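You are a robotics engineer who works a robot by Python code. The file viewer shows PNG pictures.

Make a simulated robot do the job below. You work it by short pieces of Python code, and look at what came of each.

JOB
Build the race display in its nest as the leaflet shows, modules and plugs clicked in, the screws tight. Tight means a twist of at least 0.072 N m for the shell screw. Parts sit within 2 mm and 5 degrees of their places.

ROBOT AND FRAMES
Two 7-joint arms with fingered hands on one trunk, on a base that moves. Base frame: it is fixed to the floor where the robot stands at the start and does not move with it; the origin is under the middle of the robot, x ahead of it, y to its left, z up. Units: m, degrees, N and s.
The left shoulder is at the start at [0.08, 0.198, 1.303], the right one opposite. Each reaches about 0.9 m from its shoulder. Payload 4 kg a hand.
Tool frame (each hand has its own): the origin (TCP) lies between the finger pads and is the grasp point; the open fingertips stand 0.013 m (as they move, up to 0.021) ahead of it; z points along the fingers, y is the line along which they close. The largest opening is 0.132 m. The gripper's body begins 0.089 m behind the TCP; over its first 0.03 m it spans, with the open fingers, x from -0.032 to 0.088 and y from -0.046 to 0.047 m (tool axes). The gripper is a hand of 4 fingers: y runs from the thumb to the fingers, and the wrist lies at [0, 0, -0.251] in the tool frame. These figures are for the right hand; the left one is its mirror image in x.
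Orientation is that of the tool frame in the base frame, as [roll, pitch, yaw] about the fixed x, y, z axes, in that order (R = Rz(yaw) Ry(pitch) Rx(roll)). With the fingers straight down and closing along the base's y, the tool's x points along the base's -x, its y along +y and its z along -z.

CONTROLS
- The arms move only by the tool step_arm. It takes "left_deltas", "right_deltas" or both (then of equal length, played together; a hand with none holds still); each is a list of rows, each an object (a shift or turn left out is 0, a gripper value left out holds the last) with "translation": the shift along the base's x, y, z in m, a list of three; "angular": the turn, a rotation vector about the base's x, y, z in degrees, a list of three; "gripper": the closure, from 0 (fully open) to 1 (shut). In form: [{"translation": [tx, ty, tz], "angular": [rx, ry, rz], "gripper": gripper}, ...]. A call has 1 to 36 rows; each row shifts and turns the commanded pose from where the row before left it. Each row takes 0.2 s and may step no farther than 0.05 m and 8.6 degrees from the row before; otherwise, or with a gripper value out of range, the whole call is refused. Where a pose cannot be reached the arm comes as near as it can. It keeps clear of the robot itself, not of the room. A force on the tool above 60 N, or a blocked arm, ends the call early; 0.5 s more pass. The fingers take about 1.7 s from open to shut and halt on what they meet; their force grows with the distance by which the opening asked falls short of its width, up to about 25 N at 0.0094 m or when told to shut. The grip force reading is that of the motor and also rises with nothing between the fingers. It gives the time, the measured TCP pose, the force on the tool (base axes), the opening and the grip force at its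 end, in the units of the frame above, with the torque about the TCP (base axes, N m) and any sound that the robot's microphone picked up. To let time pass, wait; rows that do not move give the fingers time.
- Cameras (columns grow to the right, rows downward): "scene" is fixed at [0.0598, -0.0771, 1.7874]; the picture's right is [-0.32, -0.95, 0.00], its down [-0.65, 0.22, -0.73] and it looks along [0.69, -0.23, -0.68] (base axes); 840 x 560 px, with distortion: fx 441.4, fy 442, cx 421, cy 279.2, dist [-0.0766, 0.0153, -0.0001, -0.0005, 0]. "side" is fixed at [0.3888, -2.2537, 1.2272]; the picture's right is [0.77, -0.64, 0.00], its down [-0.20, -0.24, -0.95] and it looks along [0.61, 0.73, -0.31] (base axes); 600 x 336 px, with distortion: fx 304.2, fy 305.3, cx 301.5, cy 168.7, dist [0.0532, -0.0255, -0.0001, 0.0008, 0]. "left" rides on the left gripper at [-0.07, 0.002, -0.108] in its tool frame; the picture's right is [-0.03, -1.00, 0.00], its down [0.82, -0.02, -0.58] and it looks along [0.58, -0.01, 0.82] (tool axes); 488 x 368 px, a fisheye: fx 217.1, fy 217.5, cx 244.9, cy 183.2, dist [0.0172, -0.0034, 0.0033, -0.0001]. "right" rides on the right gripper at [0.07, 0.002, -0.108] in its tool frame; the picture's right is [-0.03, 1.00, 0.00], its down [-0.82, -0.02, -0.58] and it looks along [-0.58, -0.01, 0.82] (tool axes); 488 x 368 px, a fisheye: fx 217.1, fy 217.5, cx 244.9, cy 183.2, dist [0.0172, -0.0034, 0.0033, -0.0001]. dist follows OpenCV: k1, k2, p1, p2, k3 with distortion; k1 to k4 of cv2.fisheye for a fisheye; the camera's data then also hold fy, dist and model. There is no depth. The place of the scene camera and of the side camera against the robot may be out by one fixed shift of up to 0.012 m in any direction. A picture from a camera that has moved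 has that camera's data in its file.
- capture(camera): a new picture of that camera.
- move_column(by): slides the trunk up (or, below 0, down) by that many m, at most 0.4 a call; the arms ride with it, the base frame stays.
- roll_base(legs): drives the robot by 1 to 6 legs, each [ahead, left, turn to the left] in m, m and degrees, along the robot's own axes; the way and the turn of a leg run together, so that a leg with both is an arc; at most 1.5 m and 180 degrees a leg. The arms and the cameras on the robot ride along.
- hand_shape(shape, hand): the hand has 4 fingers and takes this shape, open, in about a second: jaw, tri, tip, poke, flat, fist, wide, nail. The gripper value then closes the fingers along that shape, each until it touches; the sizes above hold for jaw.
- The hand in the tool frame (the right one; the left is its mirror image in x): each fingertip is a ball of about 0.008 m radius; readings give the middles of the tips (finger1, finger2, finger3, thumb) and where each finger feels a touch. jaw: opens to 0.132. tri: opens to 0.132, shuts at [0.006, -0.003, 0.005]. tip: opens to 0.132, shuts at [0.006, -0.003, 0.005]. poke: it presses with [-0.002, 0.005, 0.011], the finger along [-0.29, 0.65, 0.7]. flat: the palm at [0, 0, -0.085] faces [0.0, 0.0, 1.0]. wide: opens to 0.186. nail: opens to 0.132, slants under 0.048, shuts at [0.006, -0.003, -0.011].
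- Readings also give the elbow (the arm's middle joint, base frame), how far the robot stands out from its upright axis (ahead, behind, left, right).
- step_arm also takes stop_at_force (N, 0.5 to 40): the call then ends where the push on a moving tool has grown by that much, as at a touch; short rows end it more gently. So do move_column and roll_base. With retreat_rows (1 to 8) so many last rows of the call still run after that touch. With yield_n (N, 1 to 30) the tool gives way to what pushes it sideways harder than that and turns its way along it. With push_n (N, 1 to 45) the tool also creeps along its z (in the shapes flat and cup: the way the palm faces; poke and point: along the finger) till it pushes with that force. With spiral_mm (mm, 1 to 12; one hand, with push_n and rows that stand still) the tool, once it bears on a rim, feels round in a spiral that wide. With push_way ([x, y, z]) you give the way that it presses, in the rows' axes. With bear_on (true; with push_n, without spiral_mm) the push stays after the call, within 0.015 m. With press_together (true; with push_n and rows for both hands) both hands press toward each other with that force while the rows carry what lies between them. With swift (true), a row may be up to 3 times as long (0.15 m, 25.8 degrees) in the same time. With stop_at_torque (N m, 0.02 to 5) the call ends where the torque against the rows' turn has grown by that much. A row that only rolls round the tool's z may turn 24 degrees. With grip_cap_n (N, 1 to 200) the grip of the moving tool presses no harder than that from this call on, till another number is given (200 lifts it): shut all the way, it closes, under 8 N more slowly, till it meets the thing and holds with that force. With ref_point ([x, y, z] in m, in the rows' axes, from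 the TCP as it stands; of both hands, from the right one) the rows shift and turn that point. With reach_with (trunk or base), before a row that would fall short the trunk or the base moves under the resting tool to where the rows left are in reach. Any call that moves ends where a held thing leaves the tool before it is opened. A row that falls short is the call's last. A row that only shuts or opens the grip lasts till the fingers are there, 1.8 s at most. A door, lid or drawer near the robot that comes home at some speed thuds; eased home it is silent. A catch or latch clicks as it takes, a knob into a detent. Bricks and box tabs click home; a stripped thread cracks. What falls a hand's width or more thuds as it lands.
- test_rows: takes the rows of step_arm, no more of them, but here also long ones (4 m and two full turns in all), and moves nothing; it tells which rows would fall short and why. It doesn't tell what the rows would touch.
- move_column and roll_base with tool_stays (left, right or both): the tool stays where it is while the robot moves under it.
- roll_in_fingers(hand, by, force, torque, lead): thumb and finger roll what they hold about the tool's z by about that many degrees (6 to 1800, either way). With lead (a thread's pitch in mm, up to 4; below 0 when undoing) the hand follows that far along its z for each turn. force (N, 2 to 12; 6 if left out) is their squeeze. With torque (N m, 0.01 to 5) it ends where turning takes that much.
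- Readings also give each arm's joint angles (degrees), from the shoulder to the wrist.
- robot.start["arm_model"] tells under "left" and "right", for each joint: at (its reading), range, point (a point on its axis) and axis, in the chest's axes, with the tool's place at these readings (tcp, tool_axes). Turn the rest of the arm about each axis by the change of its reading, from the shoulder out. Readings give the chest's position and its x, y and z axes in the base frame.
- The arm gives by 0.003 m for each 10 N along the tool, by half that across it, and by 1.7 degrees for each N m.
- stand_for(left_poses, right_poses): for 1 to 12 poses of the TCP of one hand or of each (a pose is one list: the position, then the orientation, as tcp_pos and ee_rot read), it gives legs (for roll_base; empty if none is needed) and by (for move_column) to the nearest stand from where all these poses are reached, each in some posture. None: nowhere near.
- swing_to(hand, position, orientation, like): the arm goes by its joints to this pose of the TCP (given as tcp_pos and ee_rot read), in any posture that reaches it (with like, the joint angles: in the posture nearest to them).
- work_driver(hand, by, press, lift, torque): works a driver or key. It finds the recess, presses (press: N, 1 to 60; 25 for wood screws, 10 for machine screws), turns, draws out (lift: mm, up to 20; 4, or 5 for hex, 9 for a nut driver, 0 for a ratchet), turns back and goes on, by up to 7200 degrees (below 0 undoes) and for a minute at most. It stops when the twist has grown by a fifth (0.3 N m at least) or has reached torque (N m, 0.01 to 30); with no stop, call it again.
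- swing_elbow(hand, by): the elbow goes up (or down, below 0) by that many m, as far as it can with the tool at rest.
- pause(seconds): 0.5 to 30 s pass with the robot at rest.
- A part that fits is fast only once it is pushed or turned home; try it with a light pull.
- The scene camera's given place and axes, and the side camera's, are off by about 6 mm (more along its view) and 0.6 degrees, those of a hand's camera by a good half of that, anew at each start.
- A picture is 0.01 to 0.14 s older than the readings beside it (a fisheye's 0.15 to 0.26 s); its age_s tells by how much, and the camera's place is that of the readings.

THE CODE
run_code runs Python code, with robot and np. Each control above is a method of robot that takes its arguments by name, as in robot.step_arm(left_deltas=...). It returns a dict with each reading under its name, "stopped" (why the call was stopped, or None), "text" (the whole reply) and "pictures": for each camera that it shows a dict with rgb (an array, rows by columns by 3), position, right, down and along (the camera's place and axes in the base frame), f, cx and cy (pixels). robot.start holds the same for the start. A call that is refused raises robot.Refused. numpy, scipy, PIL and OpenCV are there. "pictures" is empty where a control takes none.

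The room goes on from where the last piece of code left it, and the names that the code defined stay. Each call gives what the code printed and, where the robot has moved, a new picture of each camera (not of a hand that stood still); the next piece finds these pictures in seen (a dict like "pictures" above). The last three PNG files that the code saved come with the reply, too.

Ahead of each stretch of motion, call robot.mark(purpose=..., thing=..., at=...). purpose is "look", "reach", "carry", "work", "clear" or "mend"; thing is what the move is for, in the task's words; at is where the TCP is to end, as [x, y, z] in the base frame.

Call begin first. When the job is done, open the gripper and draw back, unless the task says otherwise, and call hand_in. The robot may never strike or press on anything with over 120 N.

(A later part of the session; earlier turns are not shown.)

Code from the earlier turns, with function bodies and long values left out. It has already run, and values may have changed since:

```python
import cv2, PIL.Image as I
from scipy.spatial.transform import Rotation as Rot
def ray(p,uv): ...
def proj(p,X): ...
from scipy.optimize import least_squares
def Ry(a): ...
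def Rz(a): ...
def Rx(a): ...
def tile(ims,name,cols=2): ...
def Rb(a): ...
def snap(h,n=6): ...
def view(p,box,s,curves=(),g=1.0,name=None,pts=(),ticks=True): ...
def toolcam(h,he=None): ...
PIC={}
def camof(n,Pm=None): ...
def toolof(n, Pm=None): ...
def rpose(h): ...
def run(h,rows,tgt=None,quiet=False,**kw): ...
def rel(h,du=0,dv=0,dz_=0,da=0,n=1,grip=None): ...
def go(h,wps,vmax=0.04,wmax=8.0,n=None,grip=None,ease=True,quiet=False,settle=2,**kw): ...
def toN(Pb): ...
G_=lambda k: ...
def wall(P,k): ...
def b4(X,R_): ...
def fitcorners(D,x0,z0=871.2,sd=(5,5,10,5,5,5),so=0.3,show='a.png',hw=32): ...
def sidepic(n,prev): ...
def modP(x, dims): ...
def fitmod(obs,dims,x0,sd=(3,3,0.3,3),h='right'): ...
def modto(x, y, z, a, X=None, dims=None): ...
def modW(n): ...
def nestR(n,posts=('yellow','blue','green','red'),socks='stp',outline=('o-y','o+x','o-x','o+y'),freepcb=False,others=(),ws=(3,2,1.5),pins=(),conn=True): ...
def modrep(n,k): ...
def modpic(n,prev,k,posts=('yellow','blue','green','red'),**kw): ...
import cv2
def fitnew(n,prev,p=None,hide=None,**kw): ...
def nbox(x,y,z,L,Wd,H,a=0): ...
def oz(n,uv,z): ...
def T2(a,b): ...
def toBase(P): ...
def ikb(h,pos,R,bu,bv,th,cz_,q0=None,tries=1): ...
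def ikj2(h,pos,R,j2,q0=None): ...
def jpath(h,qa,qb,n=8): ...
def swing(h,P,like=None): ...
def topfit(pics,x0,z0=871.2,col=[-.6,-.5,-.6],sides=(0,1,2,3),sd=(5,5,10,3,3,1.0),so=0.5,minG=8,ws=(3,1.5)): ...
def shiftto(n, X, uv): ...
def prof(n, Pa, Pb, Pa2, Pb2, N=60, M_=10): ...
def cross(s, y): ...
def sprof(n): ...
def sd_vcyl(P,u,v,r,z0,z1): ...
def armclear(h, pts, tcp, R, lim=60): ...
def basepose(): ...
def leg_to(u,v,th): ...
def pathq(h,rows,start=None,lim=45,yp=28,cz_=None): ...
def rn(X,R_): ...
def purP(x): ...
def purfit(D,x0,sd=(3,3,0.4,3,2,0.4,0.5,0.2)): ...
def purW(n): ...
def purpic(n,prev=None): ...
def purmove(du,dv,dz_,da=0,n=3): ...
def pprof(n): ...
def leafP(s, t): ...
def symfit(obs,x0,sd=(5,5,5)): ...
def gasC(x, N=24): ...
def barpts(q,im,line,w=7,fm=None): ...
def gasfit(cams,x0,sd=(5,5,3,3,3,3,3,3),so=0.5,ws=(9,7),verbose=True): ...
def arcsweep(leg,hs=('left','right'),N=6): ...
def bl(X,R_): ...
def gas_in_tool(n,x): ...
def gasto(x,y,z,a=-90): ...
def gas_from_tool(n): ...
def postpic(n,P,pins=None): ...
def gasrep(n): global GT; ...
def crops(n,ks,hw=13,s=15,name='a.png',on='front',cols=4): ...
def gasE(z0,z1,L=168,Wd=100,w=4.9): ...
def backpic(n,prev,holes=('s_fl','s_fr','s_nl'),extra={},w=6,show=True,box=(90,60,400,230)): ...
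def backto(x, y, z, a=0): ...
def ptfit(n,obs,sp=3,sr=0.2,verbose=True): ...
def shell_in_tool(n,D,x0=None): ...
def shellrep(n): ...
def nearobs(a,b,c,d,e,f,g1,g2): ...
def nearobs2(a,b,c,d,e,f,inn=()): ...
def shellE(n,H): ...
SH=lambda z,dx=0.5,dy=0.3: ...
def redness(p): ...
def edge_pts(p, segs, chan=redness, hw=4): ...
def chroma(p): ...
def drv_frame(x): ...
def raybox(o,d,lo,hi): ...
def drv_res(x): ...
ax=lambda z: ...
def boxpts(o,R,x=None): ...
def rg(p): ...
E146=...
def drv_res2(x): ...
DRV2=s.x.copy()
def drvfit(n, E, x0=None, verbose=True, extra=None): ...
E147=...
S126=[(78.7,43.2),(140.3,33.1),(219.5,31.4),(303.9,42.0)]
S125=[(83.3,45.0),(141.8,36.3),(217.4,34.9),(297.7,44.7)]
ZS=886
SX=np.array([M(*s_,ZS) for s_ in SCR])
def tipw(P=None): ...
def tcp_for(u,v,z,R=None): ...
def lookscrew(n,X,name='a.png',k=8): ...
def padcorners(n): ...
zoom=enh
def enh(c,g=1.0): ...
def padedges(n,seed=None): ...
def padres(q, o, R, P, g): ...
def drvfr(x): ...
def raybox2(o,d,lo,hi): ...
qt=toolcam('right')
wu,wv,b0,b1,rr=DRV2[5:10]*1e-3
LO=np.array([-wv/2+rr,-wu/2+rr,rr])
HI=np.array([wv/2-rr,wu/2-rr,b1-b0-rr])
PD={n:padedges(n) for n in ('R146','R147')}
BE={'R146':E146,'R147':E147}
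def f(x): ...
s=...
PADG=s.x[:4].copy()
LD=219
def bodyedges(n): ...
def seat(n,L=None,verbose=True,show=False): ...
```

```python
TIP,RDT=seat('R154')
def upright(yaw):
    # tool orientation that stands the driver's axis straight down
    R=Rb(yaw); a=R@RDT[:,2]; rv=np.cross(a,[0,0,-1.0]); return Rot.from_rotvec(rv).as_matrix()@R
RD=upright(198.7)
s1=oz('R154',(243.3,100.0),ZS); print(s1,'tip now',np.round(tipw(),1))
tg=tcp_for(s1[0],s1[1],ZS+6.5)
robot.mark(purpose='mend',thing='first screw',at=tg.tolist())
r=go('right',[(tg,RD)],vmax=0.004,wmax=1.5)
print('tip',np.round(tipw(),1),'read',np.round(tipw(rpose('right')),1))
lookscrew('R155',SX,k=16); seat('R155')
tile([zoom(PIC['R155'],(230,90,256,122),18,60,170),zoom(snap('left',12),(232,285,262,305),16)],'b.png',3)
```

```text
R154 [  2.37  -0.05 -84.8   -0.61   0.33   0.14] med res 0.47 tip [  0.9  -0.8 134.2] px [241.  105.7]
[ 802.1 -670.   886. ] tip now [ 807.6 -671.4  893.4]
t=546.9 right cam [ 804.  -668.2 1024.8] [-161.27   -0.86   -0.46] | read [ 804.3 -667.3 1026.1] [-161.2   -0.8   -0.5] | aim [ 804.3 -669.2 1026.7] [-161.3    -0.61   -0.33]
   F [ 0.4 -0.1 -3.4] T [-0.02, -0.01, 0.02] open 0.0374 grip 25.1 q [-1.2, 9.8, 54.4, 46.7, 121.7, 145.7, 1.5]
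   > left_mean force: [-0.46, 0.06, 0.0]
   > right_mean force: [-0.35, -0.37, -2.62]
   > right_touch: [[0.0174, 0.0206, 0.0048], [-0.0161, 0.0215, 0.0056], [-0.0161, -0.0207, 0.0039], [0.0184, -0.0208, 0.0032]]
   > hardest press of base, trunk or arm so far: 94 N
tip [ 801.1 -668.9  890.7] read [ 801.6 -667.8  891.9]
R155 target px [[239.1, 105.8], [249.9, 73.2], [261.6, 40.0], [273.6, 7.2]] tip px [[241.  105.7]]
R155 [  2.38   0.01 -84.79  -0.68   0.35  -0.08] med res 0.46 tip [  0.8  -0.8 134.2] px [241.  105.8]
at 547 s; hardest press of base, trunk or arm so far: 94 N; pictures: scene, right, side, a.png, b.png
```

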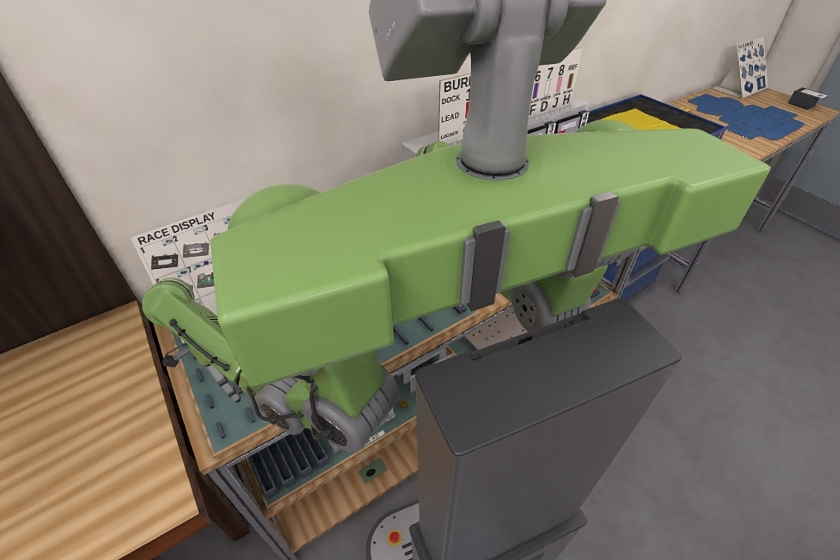

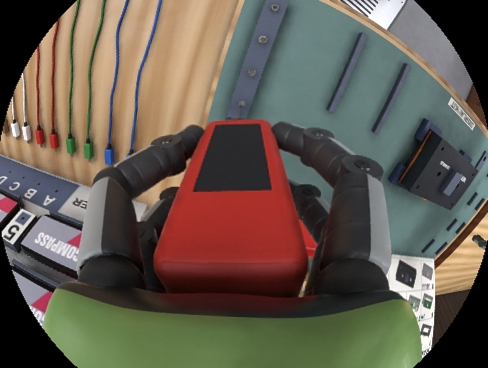

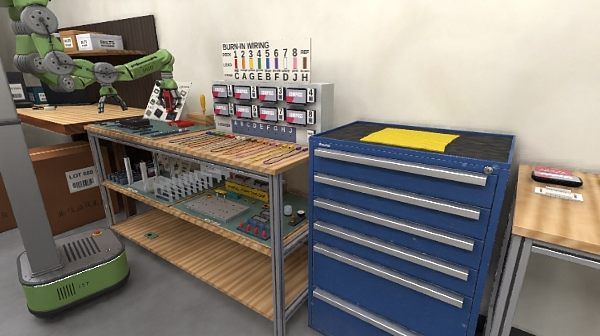

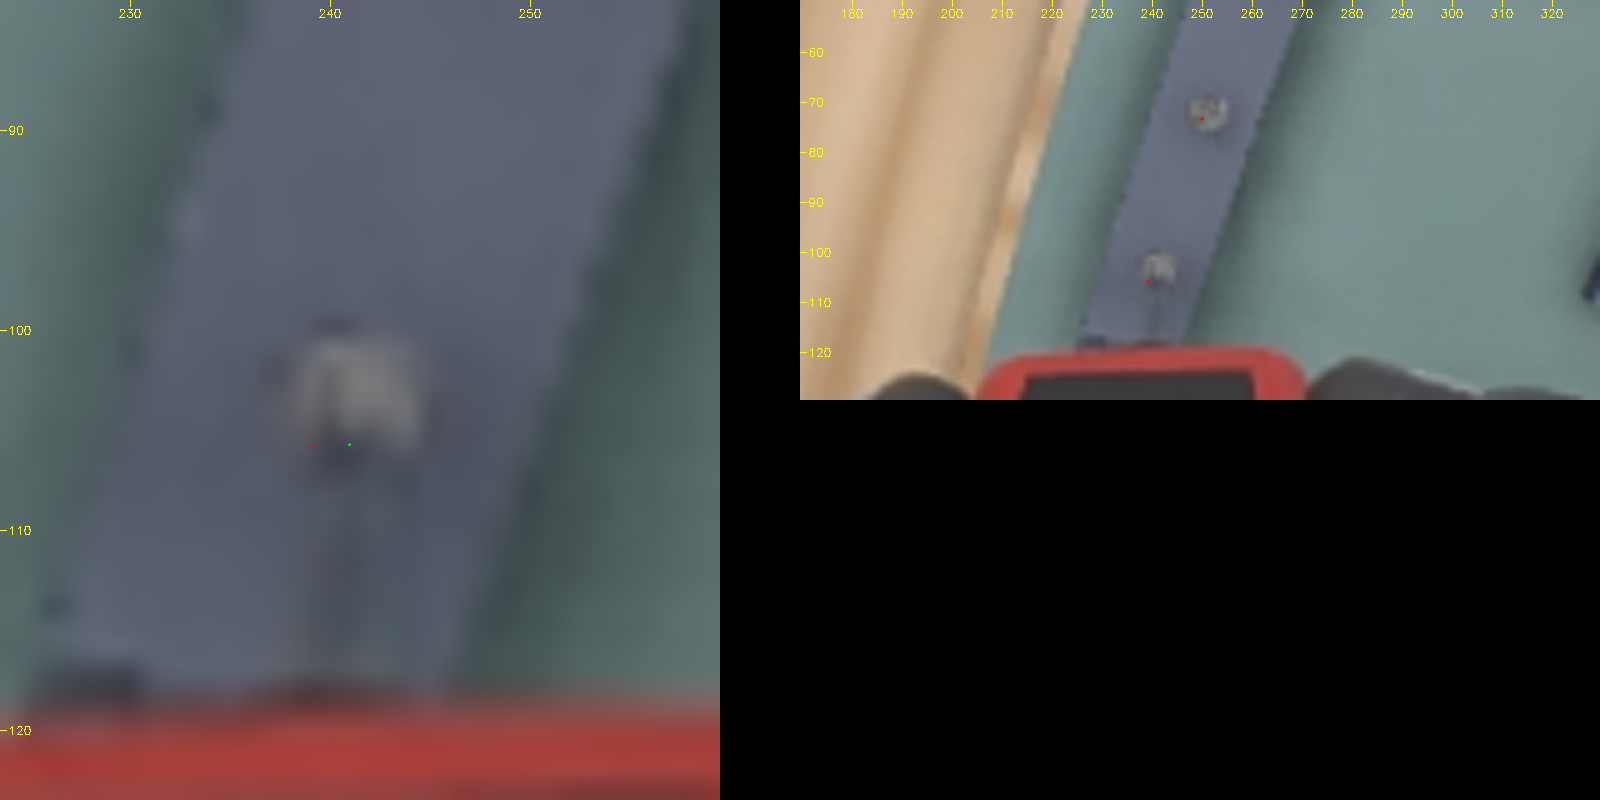

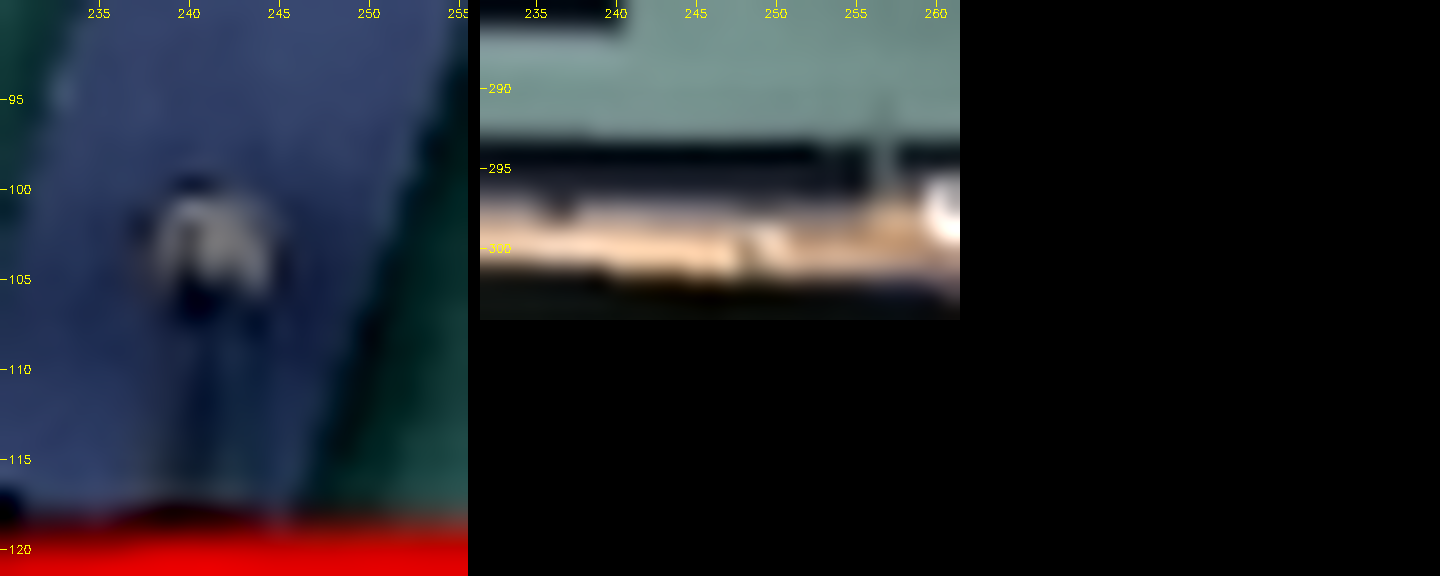

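```python
robot.mark(purpose='work',thing='first screw, taken up on the magnetic bit',at=tcp_for(s1[0],s1[1],ZS-3).tolist())
r=run('right',rel('right',0,0,-14,n=10),stop_at_force=2.5)
print(r['stopped'],'tip',np.round(tipw(),1),'read',np.round(tipw(rpose('right')),1))
lookscrew('R156',SX,k=16); seat('R156')
tile([zoom(PIC['R156'],(230,90,256,122),18,60,170),zoom(snap('left',12),(232,285,262,305),16)],'b.png',3)
```

```text
t=548.7 right cam [ 805.  -669.1 1020.5] [-161.31   -0.83   -0.35] | read [ 806.1 -667.9 1019.9] [-161.2   -0.8   -0.5]
   F [ 0.1  0.3 -2.8] T [-0.02, 0.01, 0.02] open 0.0374 grip 25.0 q [-1.2, 10.1, 53.1, 47.2, 122.5, 144.6, 2.4]
   > right_touch: [[0.0178, 0.0203, 0.0056], [-0.0155, 0.0211, 0.0051], [-0.0141, -0.0205, 0.0043], [0.0177, -0.0208, 0.0044]]
   > hardest press of base, trunk or arm so far: 94 N
   > stopped in row 6 (right hand): the force on the tool changed by as much as was asked; the commanded pose now lies on the row's line, as far along as the tool got
stopped in row 6 (right hand): the force on the tool changed by as much as was asked; the commanded pose now lies on the row's line, as far along as the tool got tip [ 802.3 -670.   886.3] read [ 803.4 -668.5  885.7]
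R156 target px [[240.3, 106.1], [251.3, 72.9], [263.2, 39.1], [275.4, 5.8]] tip px [[241.  105.7]]
R156 [  2.39  -0.01 -84.78  -0.69   0.4   -0.03] med res 0.43 tip [  0.8  -0.9 134.2] px [240.9 105.9]
at 549 s; hardest press of base, trunk or arm so far: 94 N; pictures: scene, right, side, a.png, b.png
```

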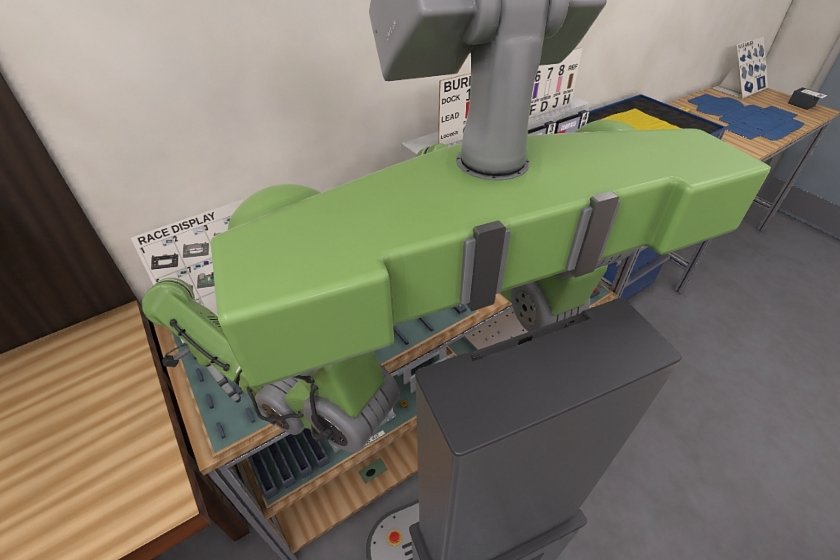

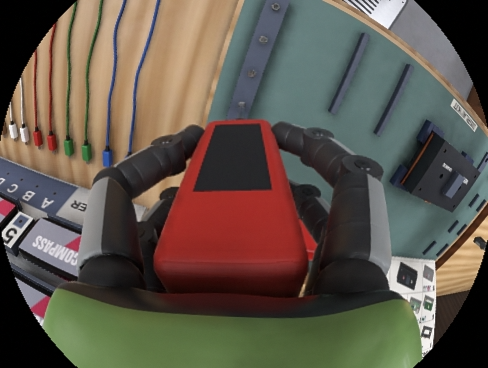

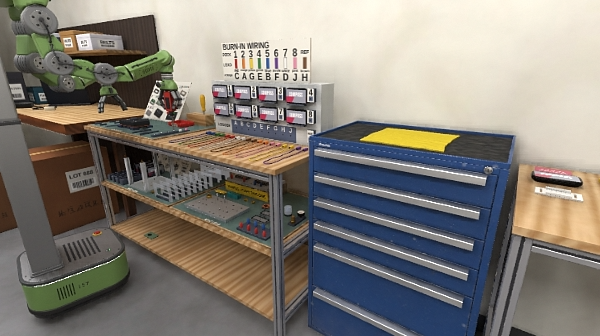

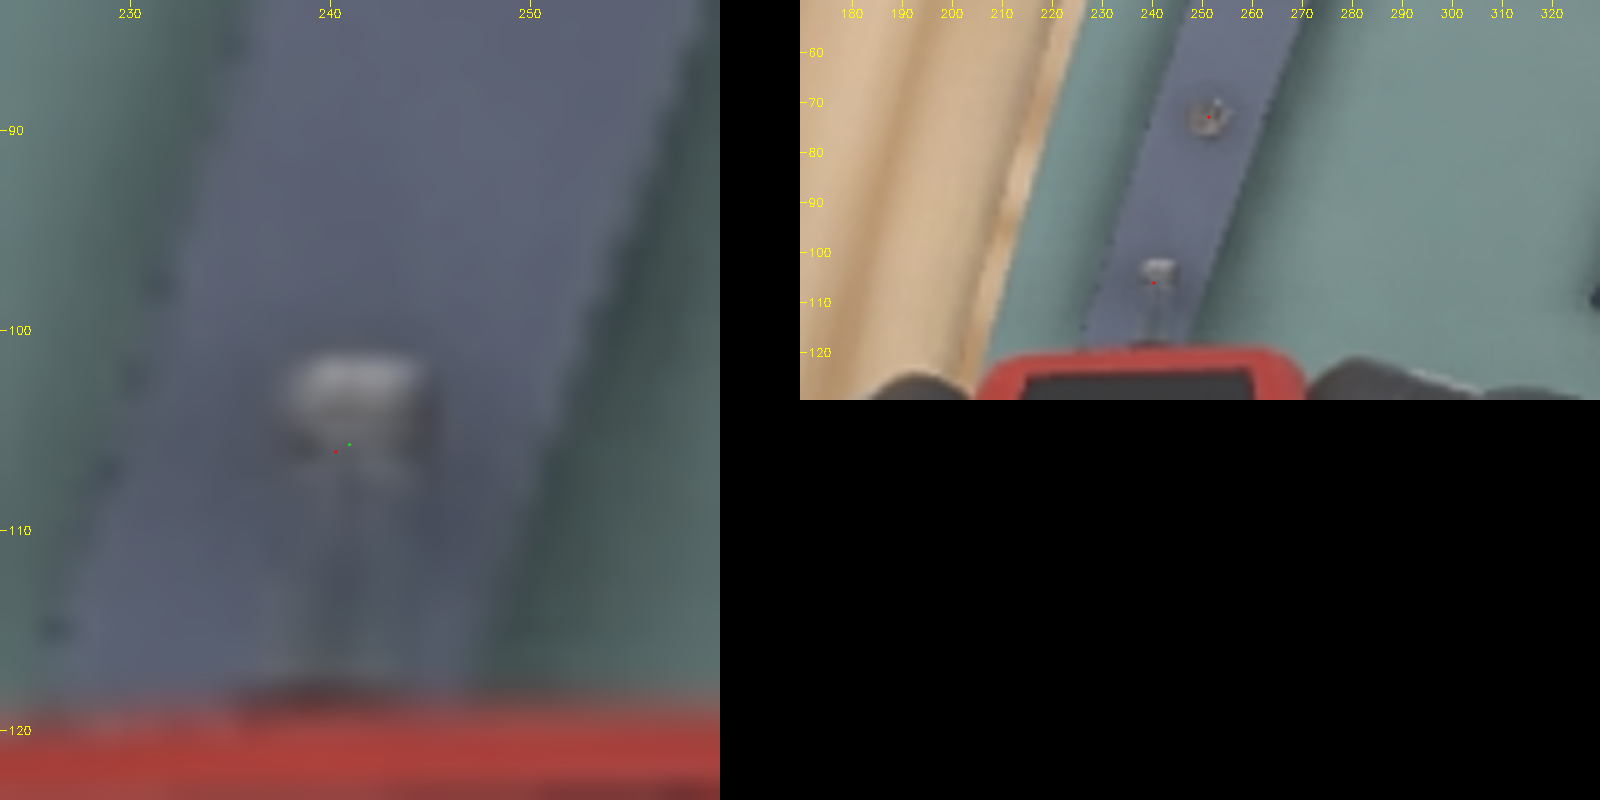

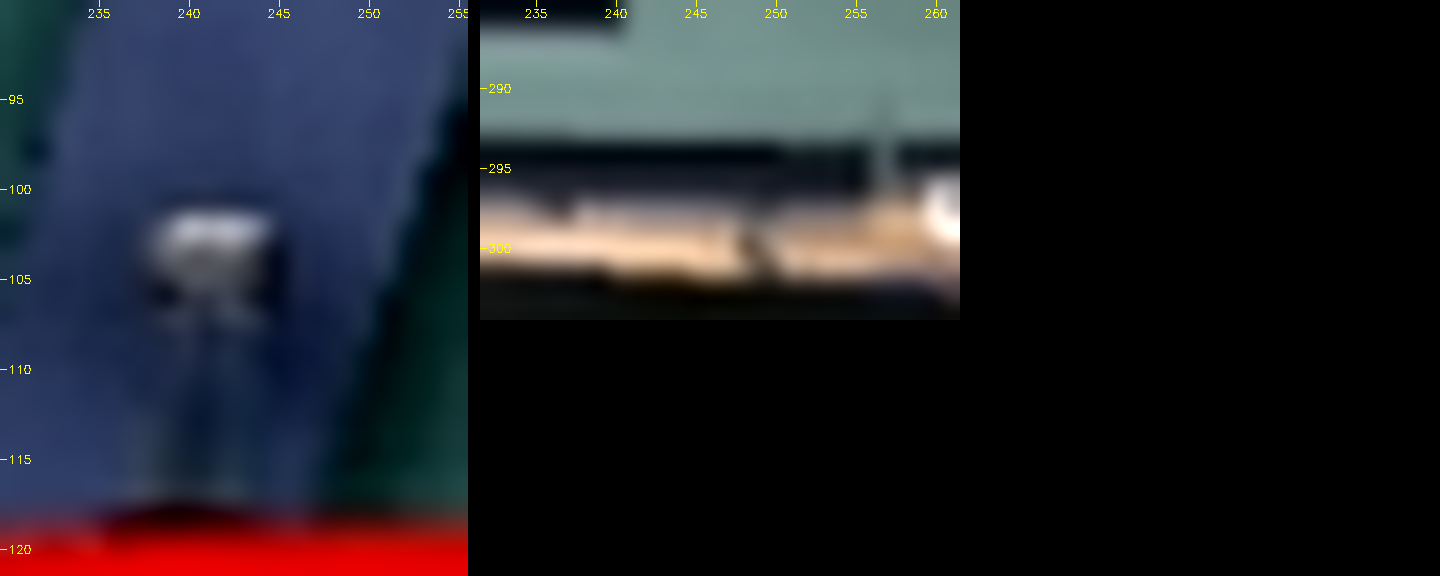

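```python
r=run('right',rel('right',n=8),push_n=5)
print(r['stopped'],'tip',np.round(tipw(),1),'read',np.round(tipw(rpose('right')),1))
lookscrew('R157',SX,k=16); seat('R157')
tile([zoom(PIC['R156'],(230,90,256,122),18,60,170),zoom(PIC['R157'],(230,90,256,122),18,60,170),zoom(snap('left',12),(232,285,262,305),16)],'b.png',3)
```

```text
t=550.5 right cam [ 804.9 -668.9 1020. ] [-161.3    -0.79   -0.29] | read [ 805.9 -667.6 1019.5] [-161.2   -0.8   -0.5]
   F [-0.5 -0.4  1.2] T [-0.02, 0.02, 0.04] open 0.0374 grip 24.8 q [-1.2, 10.2, 52.8, 47.3, 122.7, 144.4, 2.6]
   > left_mean force: [-0.14, -0.12, 0.03]
   > right_mean force: [-0.02, -0.01, 1.95]
   > right_touch: [[0.0176, 0.0209, 0.0045], [-0.0155, 0.0209, 0.0044], [-0.0151, -0.0209, 0.0041], [0.0175, -0.0204, 0.0039]]
   > hardest press of base, trunk or arm so far: 94 N
None tip [ 802.3 -669.9  885.9] read [ 803.1 -668.2  885.3]
R157 target px [[240.2, 106.2], [251.2, 72.9], [263.1, 39.1], [275.4, 5.7]] tip px [[241.  105.7]]
R157 [  2.41  -0.04 -84.88  -0.6    0.37   0.12] med res 0.49 tip [  1.   -0.9 134.1] px [240.9 105.7]
at 551 s; hardest press of base, trunk or arm so far: 94 N; pictures: scene, side, a.png, b.png
```

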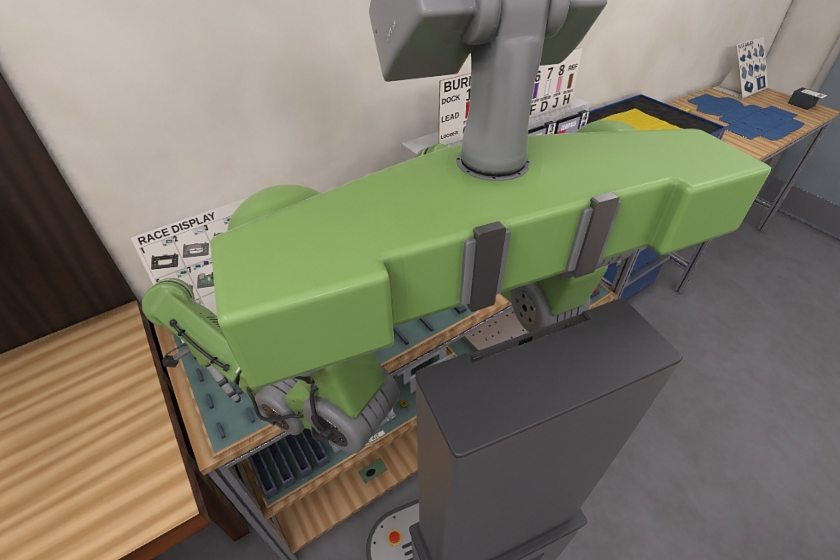

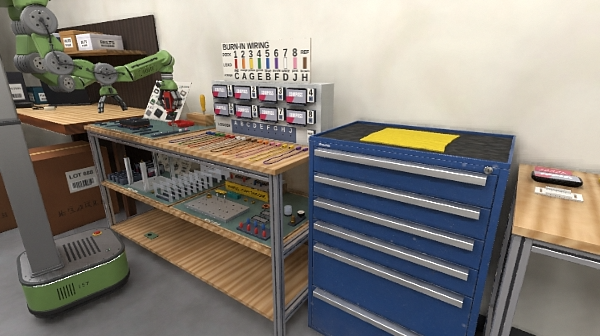

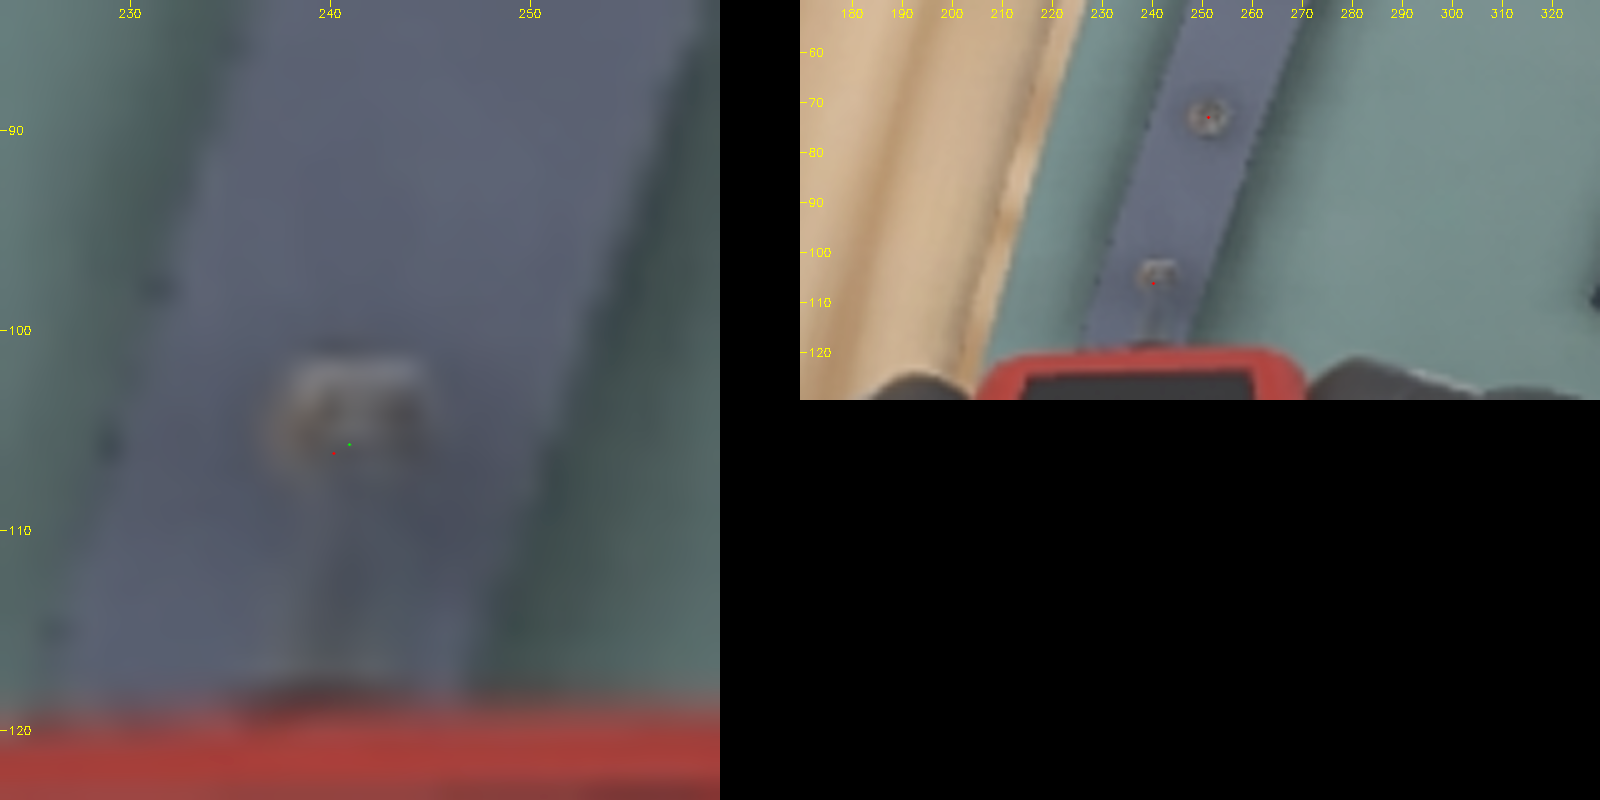

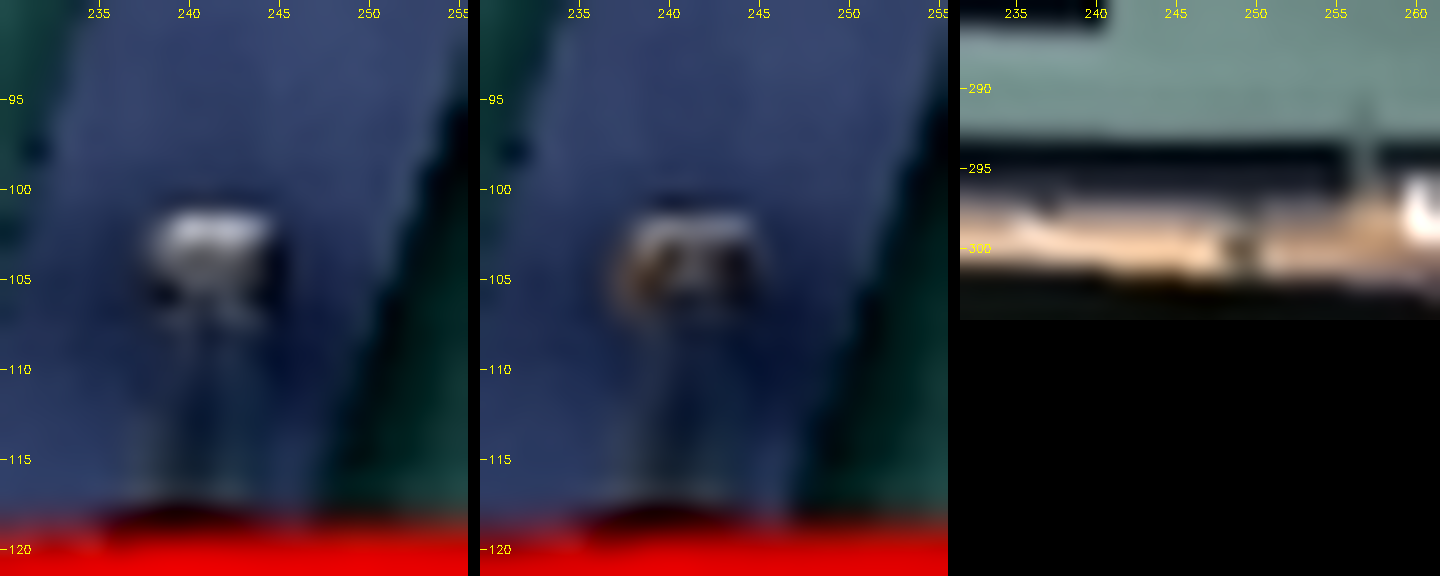

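```python
r=run('right',rel('right',0,0,8,n=3)+rel('right',n=2))
print(r['stopped'],'tip',np.round(tipw(),1),'read',np.round(tipw(rpose('right')),1))
lookscrew('R158',SX,k=16); seat('R158')
tile([zoom(PIC['R157'],(230,90,256,122),18,60,170),zoom(PIC['R158'],(230,90,256,122),18,60,170),zoom(snap('left',12),(232,285,262,305),16)],'b.png',3)
```

```text
t=551.6 right cam [ 804.3 -668.  1026.7] [-161.24   -0.84   -0.42] | read [ 803.7 -666.7 1026.3] [-161.2   -0.8   -0.5]
   F [-0.7 -0.6 -3.9] T [-0.02, -0.02, 0.0] open 0.0374 grip 25.1 q [-1.2, 9.9, 54.4, 46.7, 121.6, 145.8, 1.4]
   > left_mean force: [0.0, 0.17, -0.04]
   > right_mean force: [0.02, -0.17, -2.86]
   > right_touch: [[0.0182, 0.0213, 0.0047], [-0.0156, 0.0207, 0.0049], [-0.0152, -0.0211, 0.0046], [0.0182, -0.0211, 0.004]]
   > hardest press of base, trunk or arm so far: 94 N
None tip [ 801.6 -668.8  892.5] read [ 800.9 -667.3  892.1]
R158 target px [[239.2, 105.1], [249.9, 72.7], [261.5, 39.7], [273.4, 7.1]] tip px [[241.  105.7]]
R158 [  2.41   0.15 -84.58  -0.59   0.21  -0.13] med res 0.7 tip [  1.   -0.4 134.4] px [241.4 105.6]
at 552 s; hardest press of base, trunk or arm so far: 94 N; pictures: scene, right, side, a.png, b.png
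```

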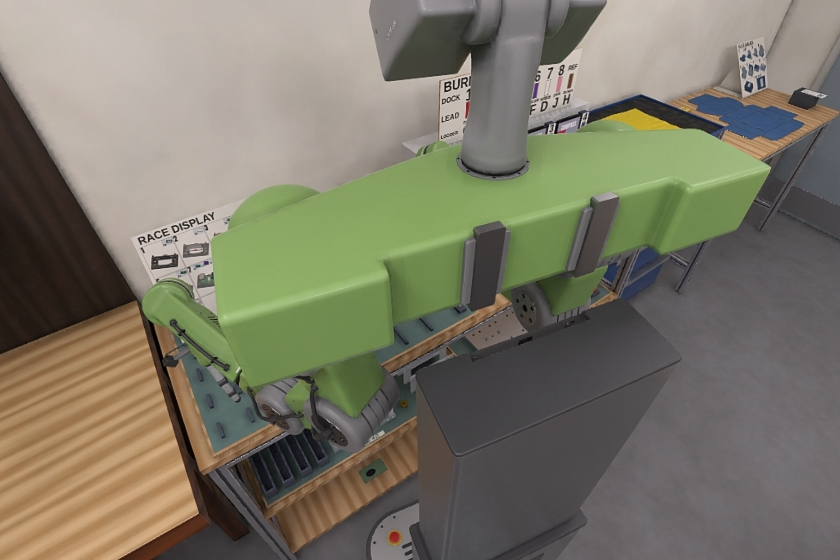

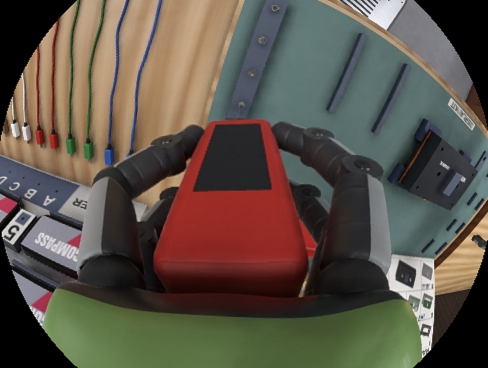

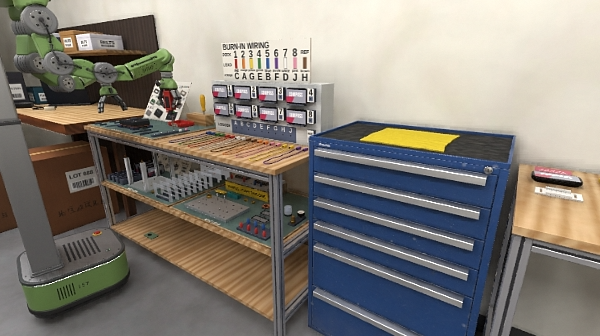

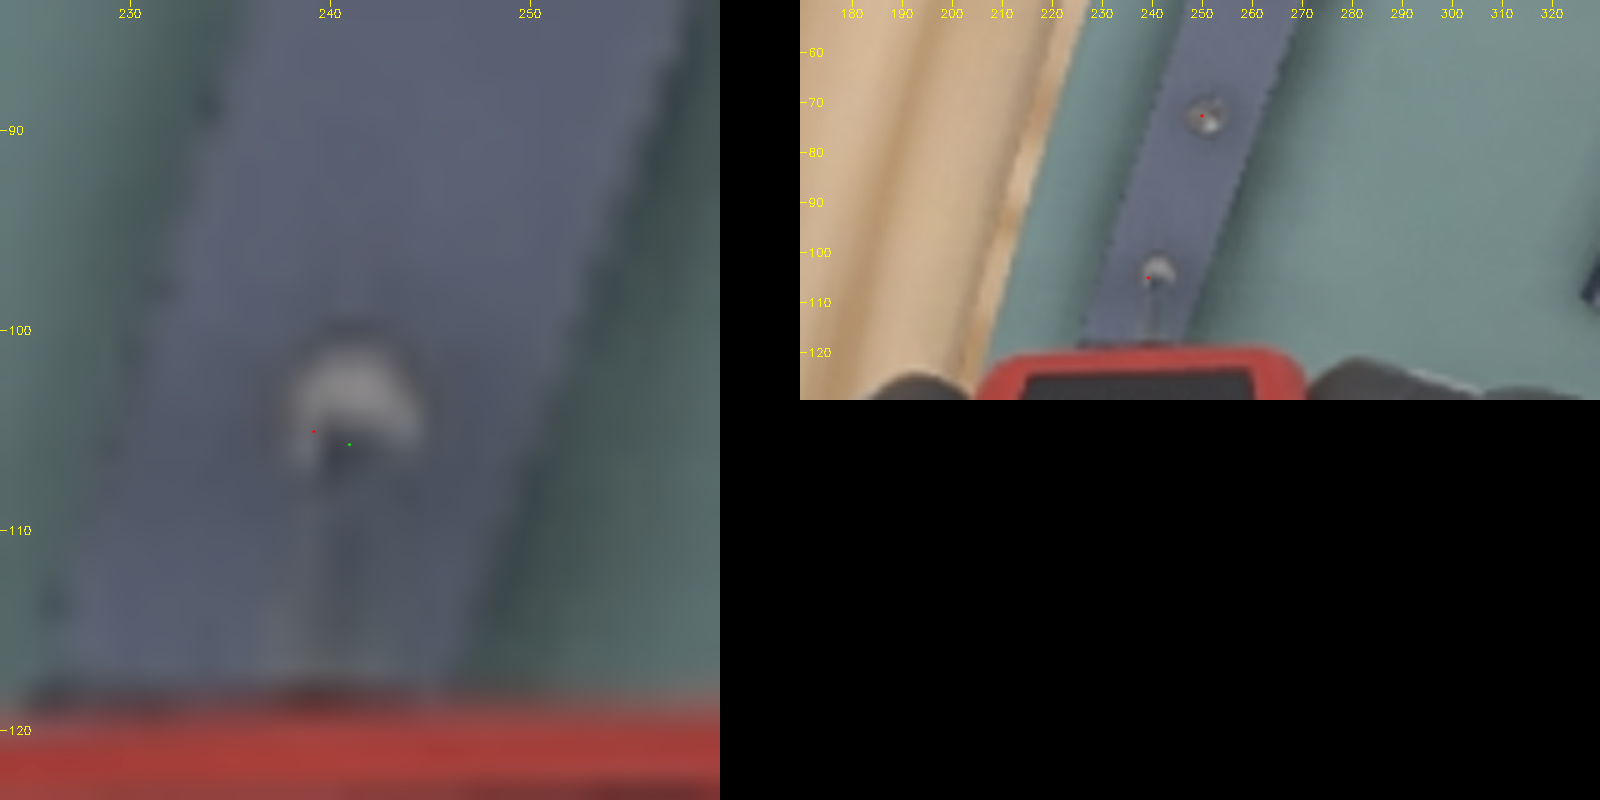

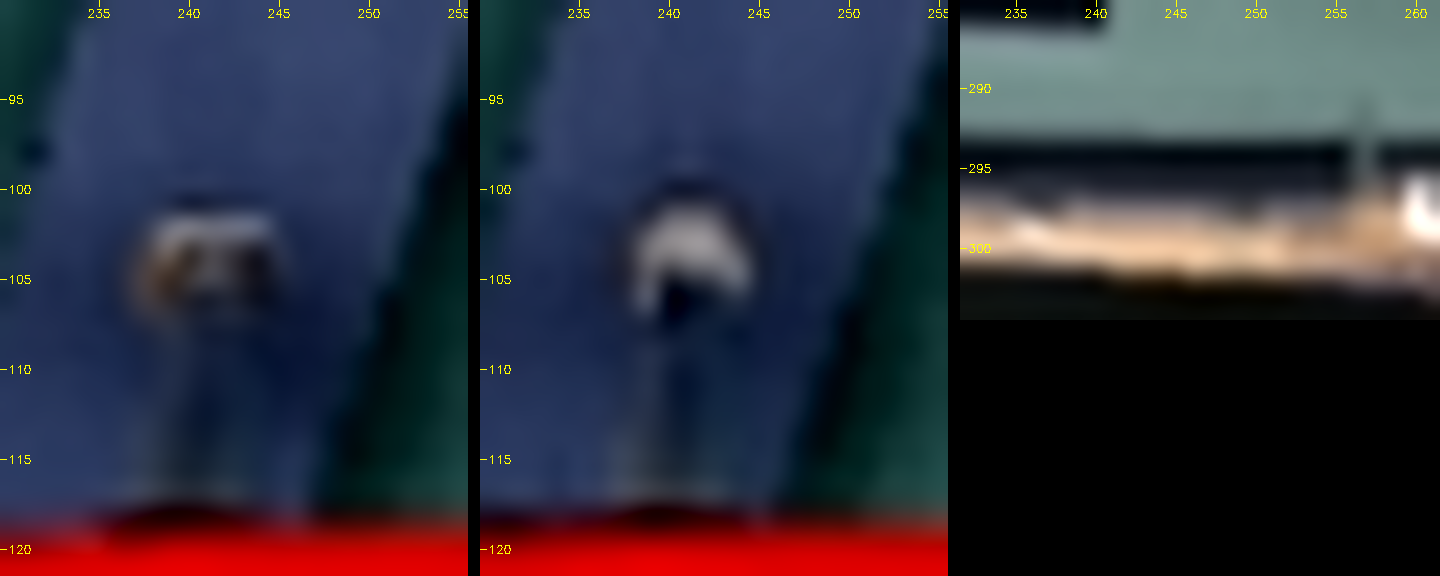

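```python
ims=[]
for n,S in (('R126',S126),('R125',S125)):
    for s_ in S:
        x,y=int(s_[0]),int(s_[1]); ims.append(zoom(PIC[n],(x-12,y-12,x+13,y+13),14,50,190))
tile(ims,'a.png',4)
p=PIC['R144']; I.fromarray(cv2.resize(p['rgb'][110:260,340:488][::-1,::-1],None,fx=7,fy=7,interpolation=cv2.INTER_CUBIC)).save('b.png')
p=PIC['R145']; I.fromarray(cv2.resize(p['rgb'][50:180,320:470][::-1,::-1],None,fx=7,fy=7,interpolation=cv2.INTER_CUBIC)).save('c.png')
```

```text
at 552 s; hardest press of base, trunk or arm so far: 94 N; pictures: a.png, b.png, c.png
```

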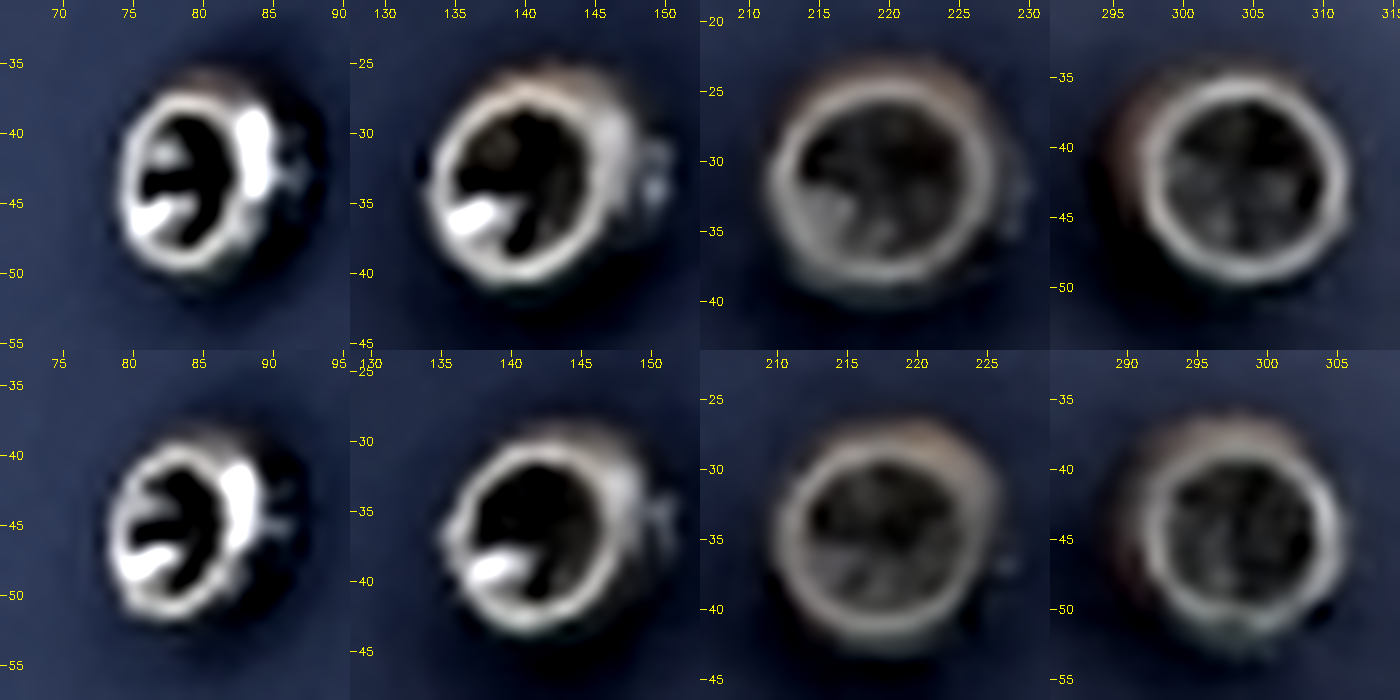

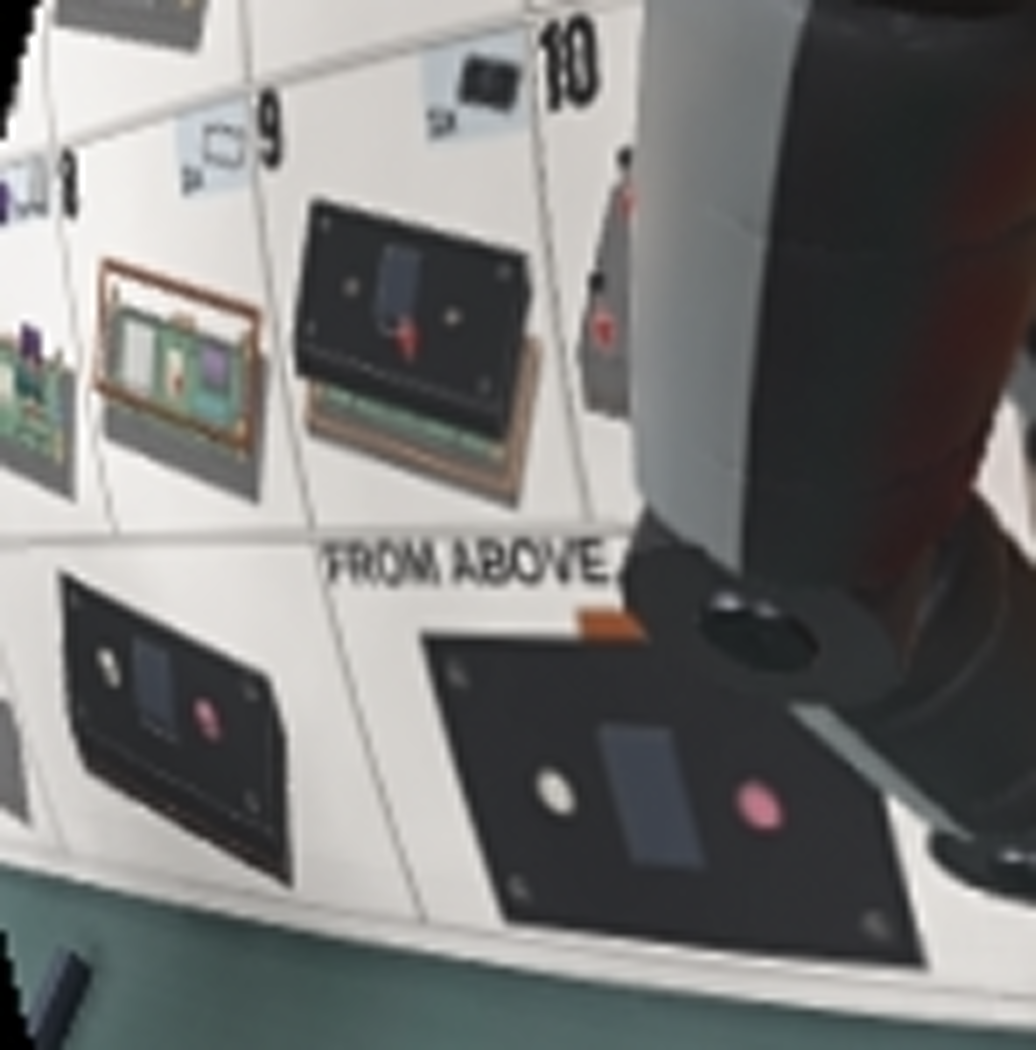

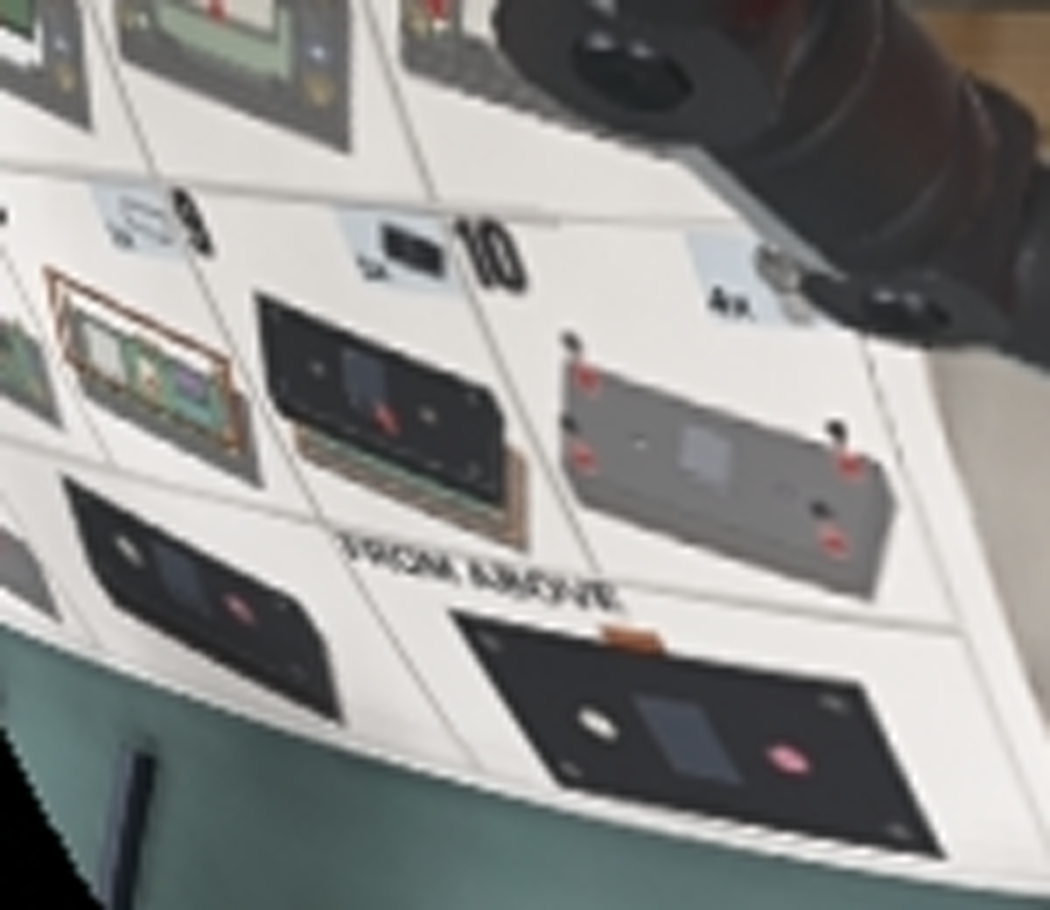

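```python
def aimerr(n,uv,z):
    # how far the tip must go (bench mm) to stand over the point seen at uv
    X=oz(n,uv,z); t=tipw(toolof(n)); return X-t
TIP=np.array([1.0,-1.0,134.3])*1e-3
d=aimerr('R158',(241.1,104.4),ZS); print(d)
robot.mark(purpose='mend',thing='first screw, bit set into its cross',at=tcp_for(s1[0],s1[1],ZS-2).tolist())
r=run('right',rel('right',d[0],d[1],-3,n=2)+rel('right',0,0,-7,n=5),stop_at_force=2.5)
print('tip',np.round(tipw(),1),'read',np.round(tipw(rpose('right')),1))
lookscrew('R159',SX,k=8)
```

```text
[ 0.0596  0.2555 -6.4016]
t=553.6 right cam [ 806.  -668.6 1019.8] [-161.24   -0.97   -0.45] | read [ 805.7 -666.8 1019.6] [-161.2   -0.8   -0.5]
   F [-0.3  0.6 -1.4] T [0.02, 0.03, -0.01] open 0.0374 grip 24.9 q [-1.2, 10.2, 52.9, 47.2, 122.4, 144.7, 2.4]
   > right_touch: [[0.0177, 0.021, 0.0049], [-0.015, 0.0207, 0.0047], [-0.0146, -0.0203, 0.0043], [0.0183, -0.0205, 0.0041]]
   > hardest press of base, trunk or arm so far: 94 N
   > stopped in row 7 (right hand): the force on the tool changed by as much as was asked; the commanded pose now lies on the row's line, as far along as the tool got
tip [ 802.9 -669.6  885.6] read [ 802.9 -667.6  885.3]
R159 target px [[240.0, 105.6], [251.0, 72.3], [263.0, 38.5], [275.2, 5.1]] tip px [[240.8 105.7]]
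at 554 s; hardest press of base, trunk or arm so far: 94 N; pictures: scene, right, side, a.png
```

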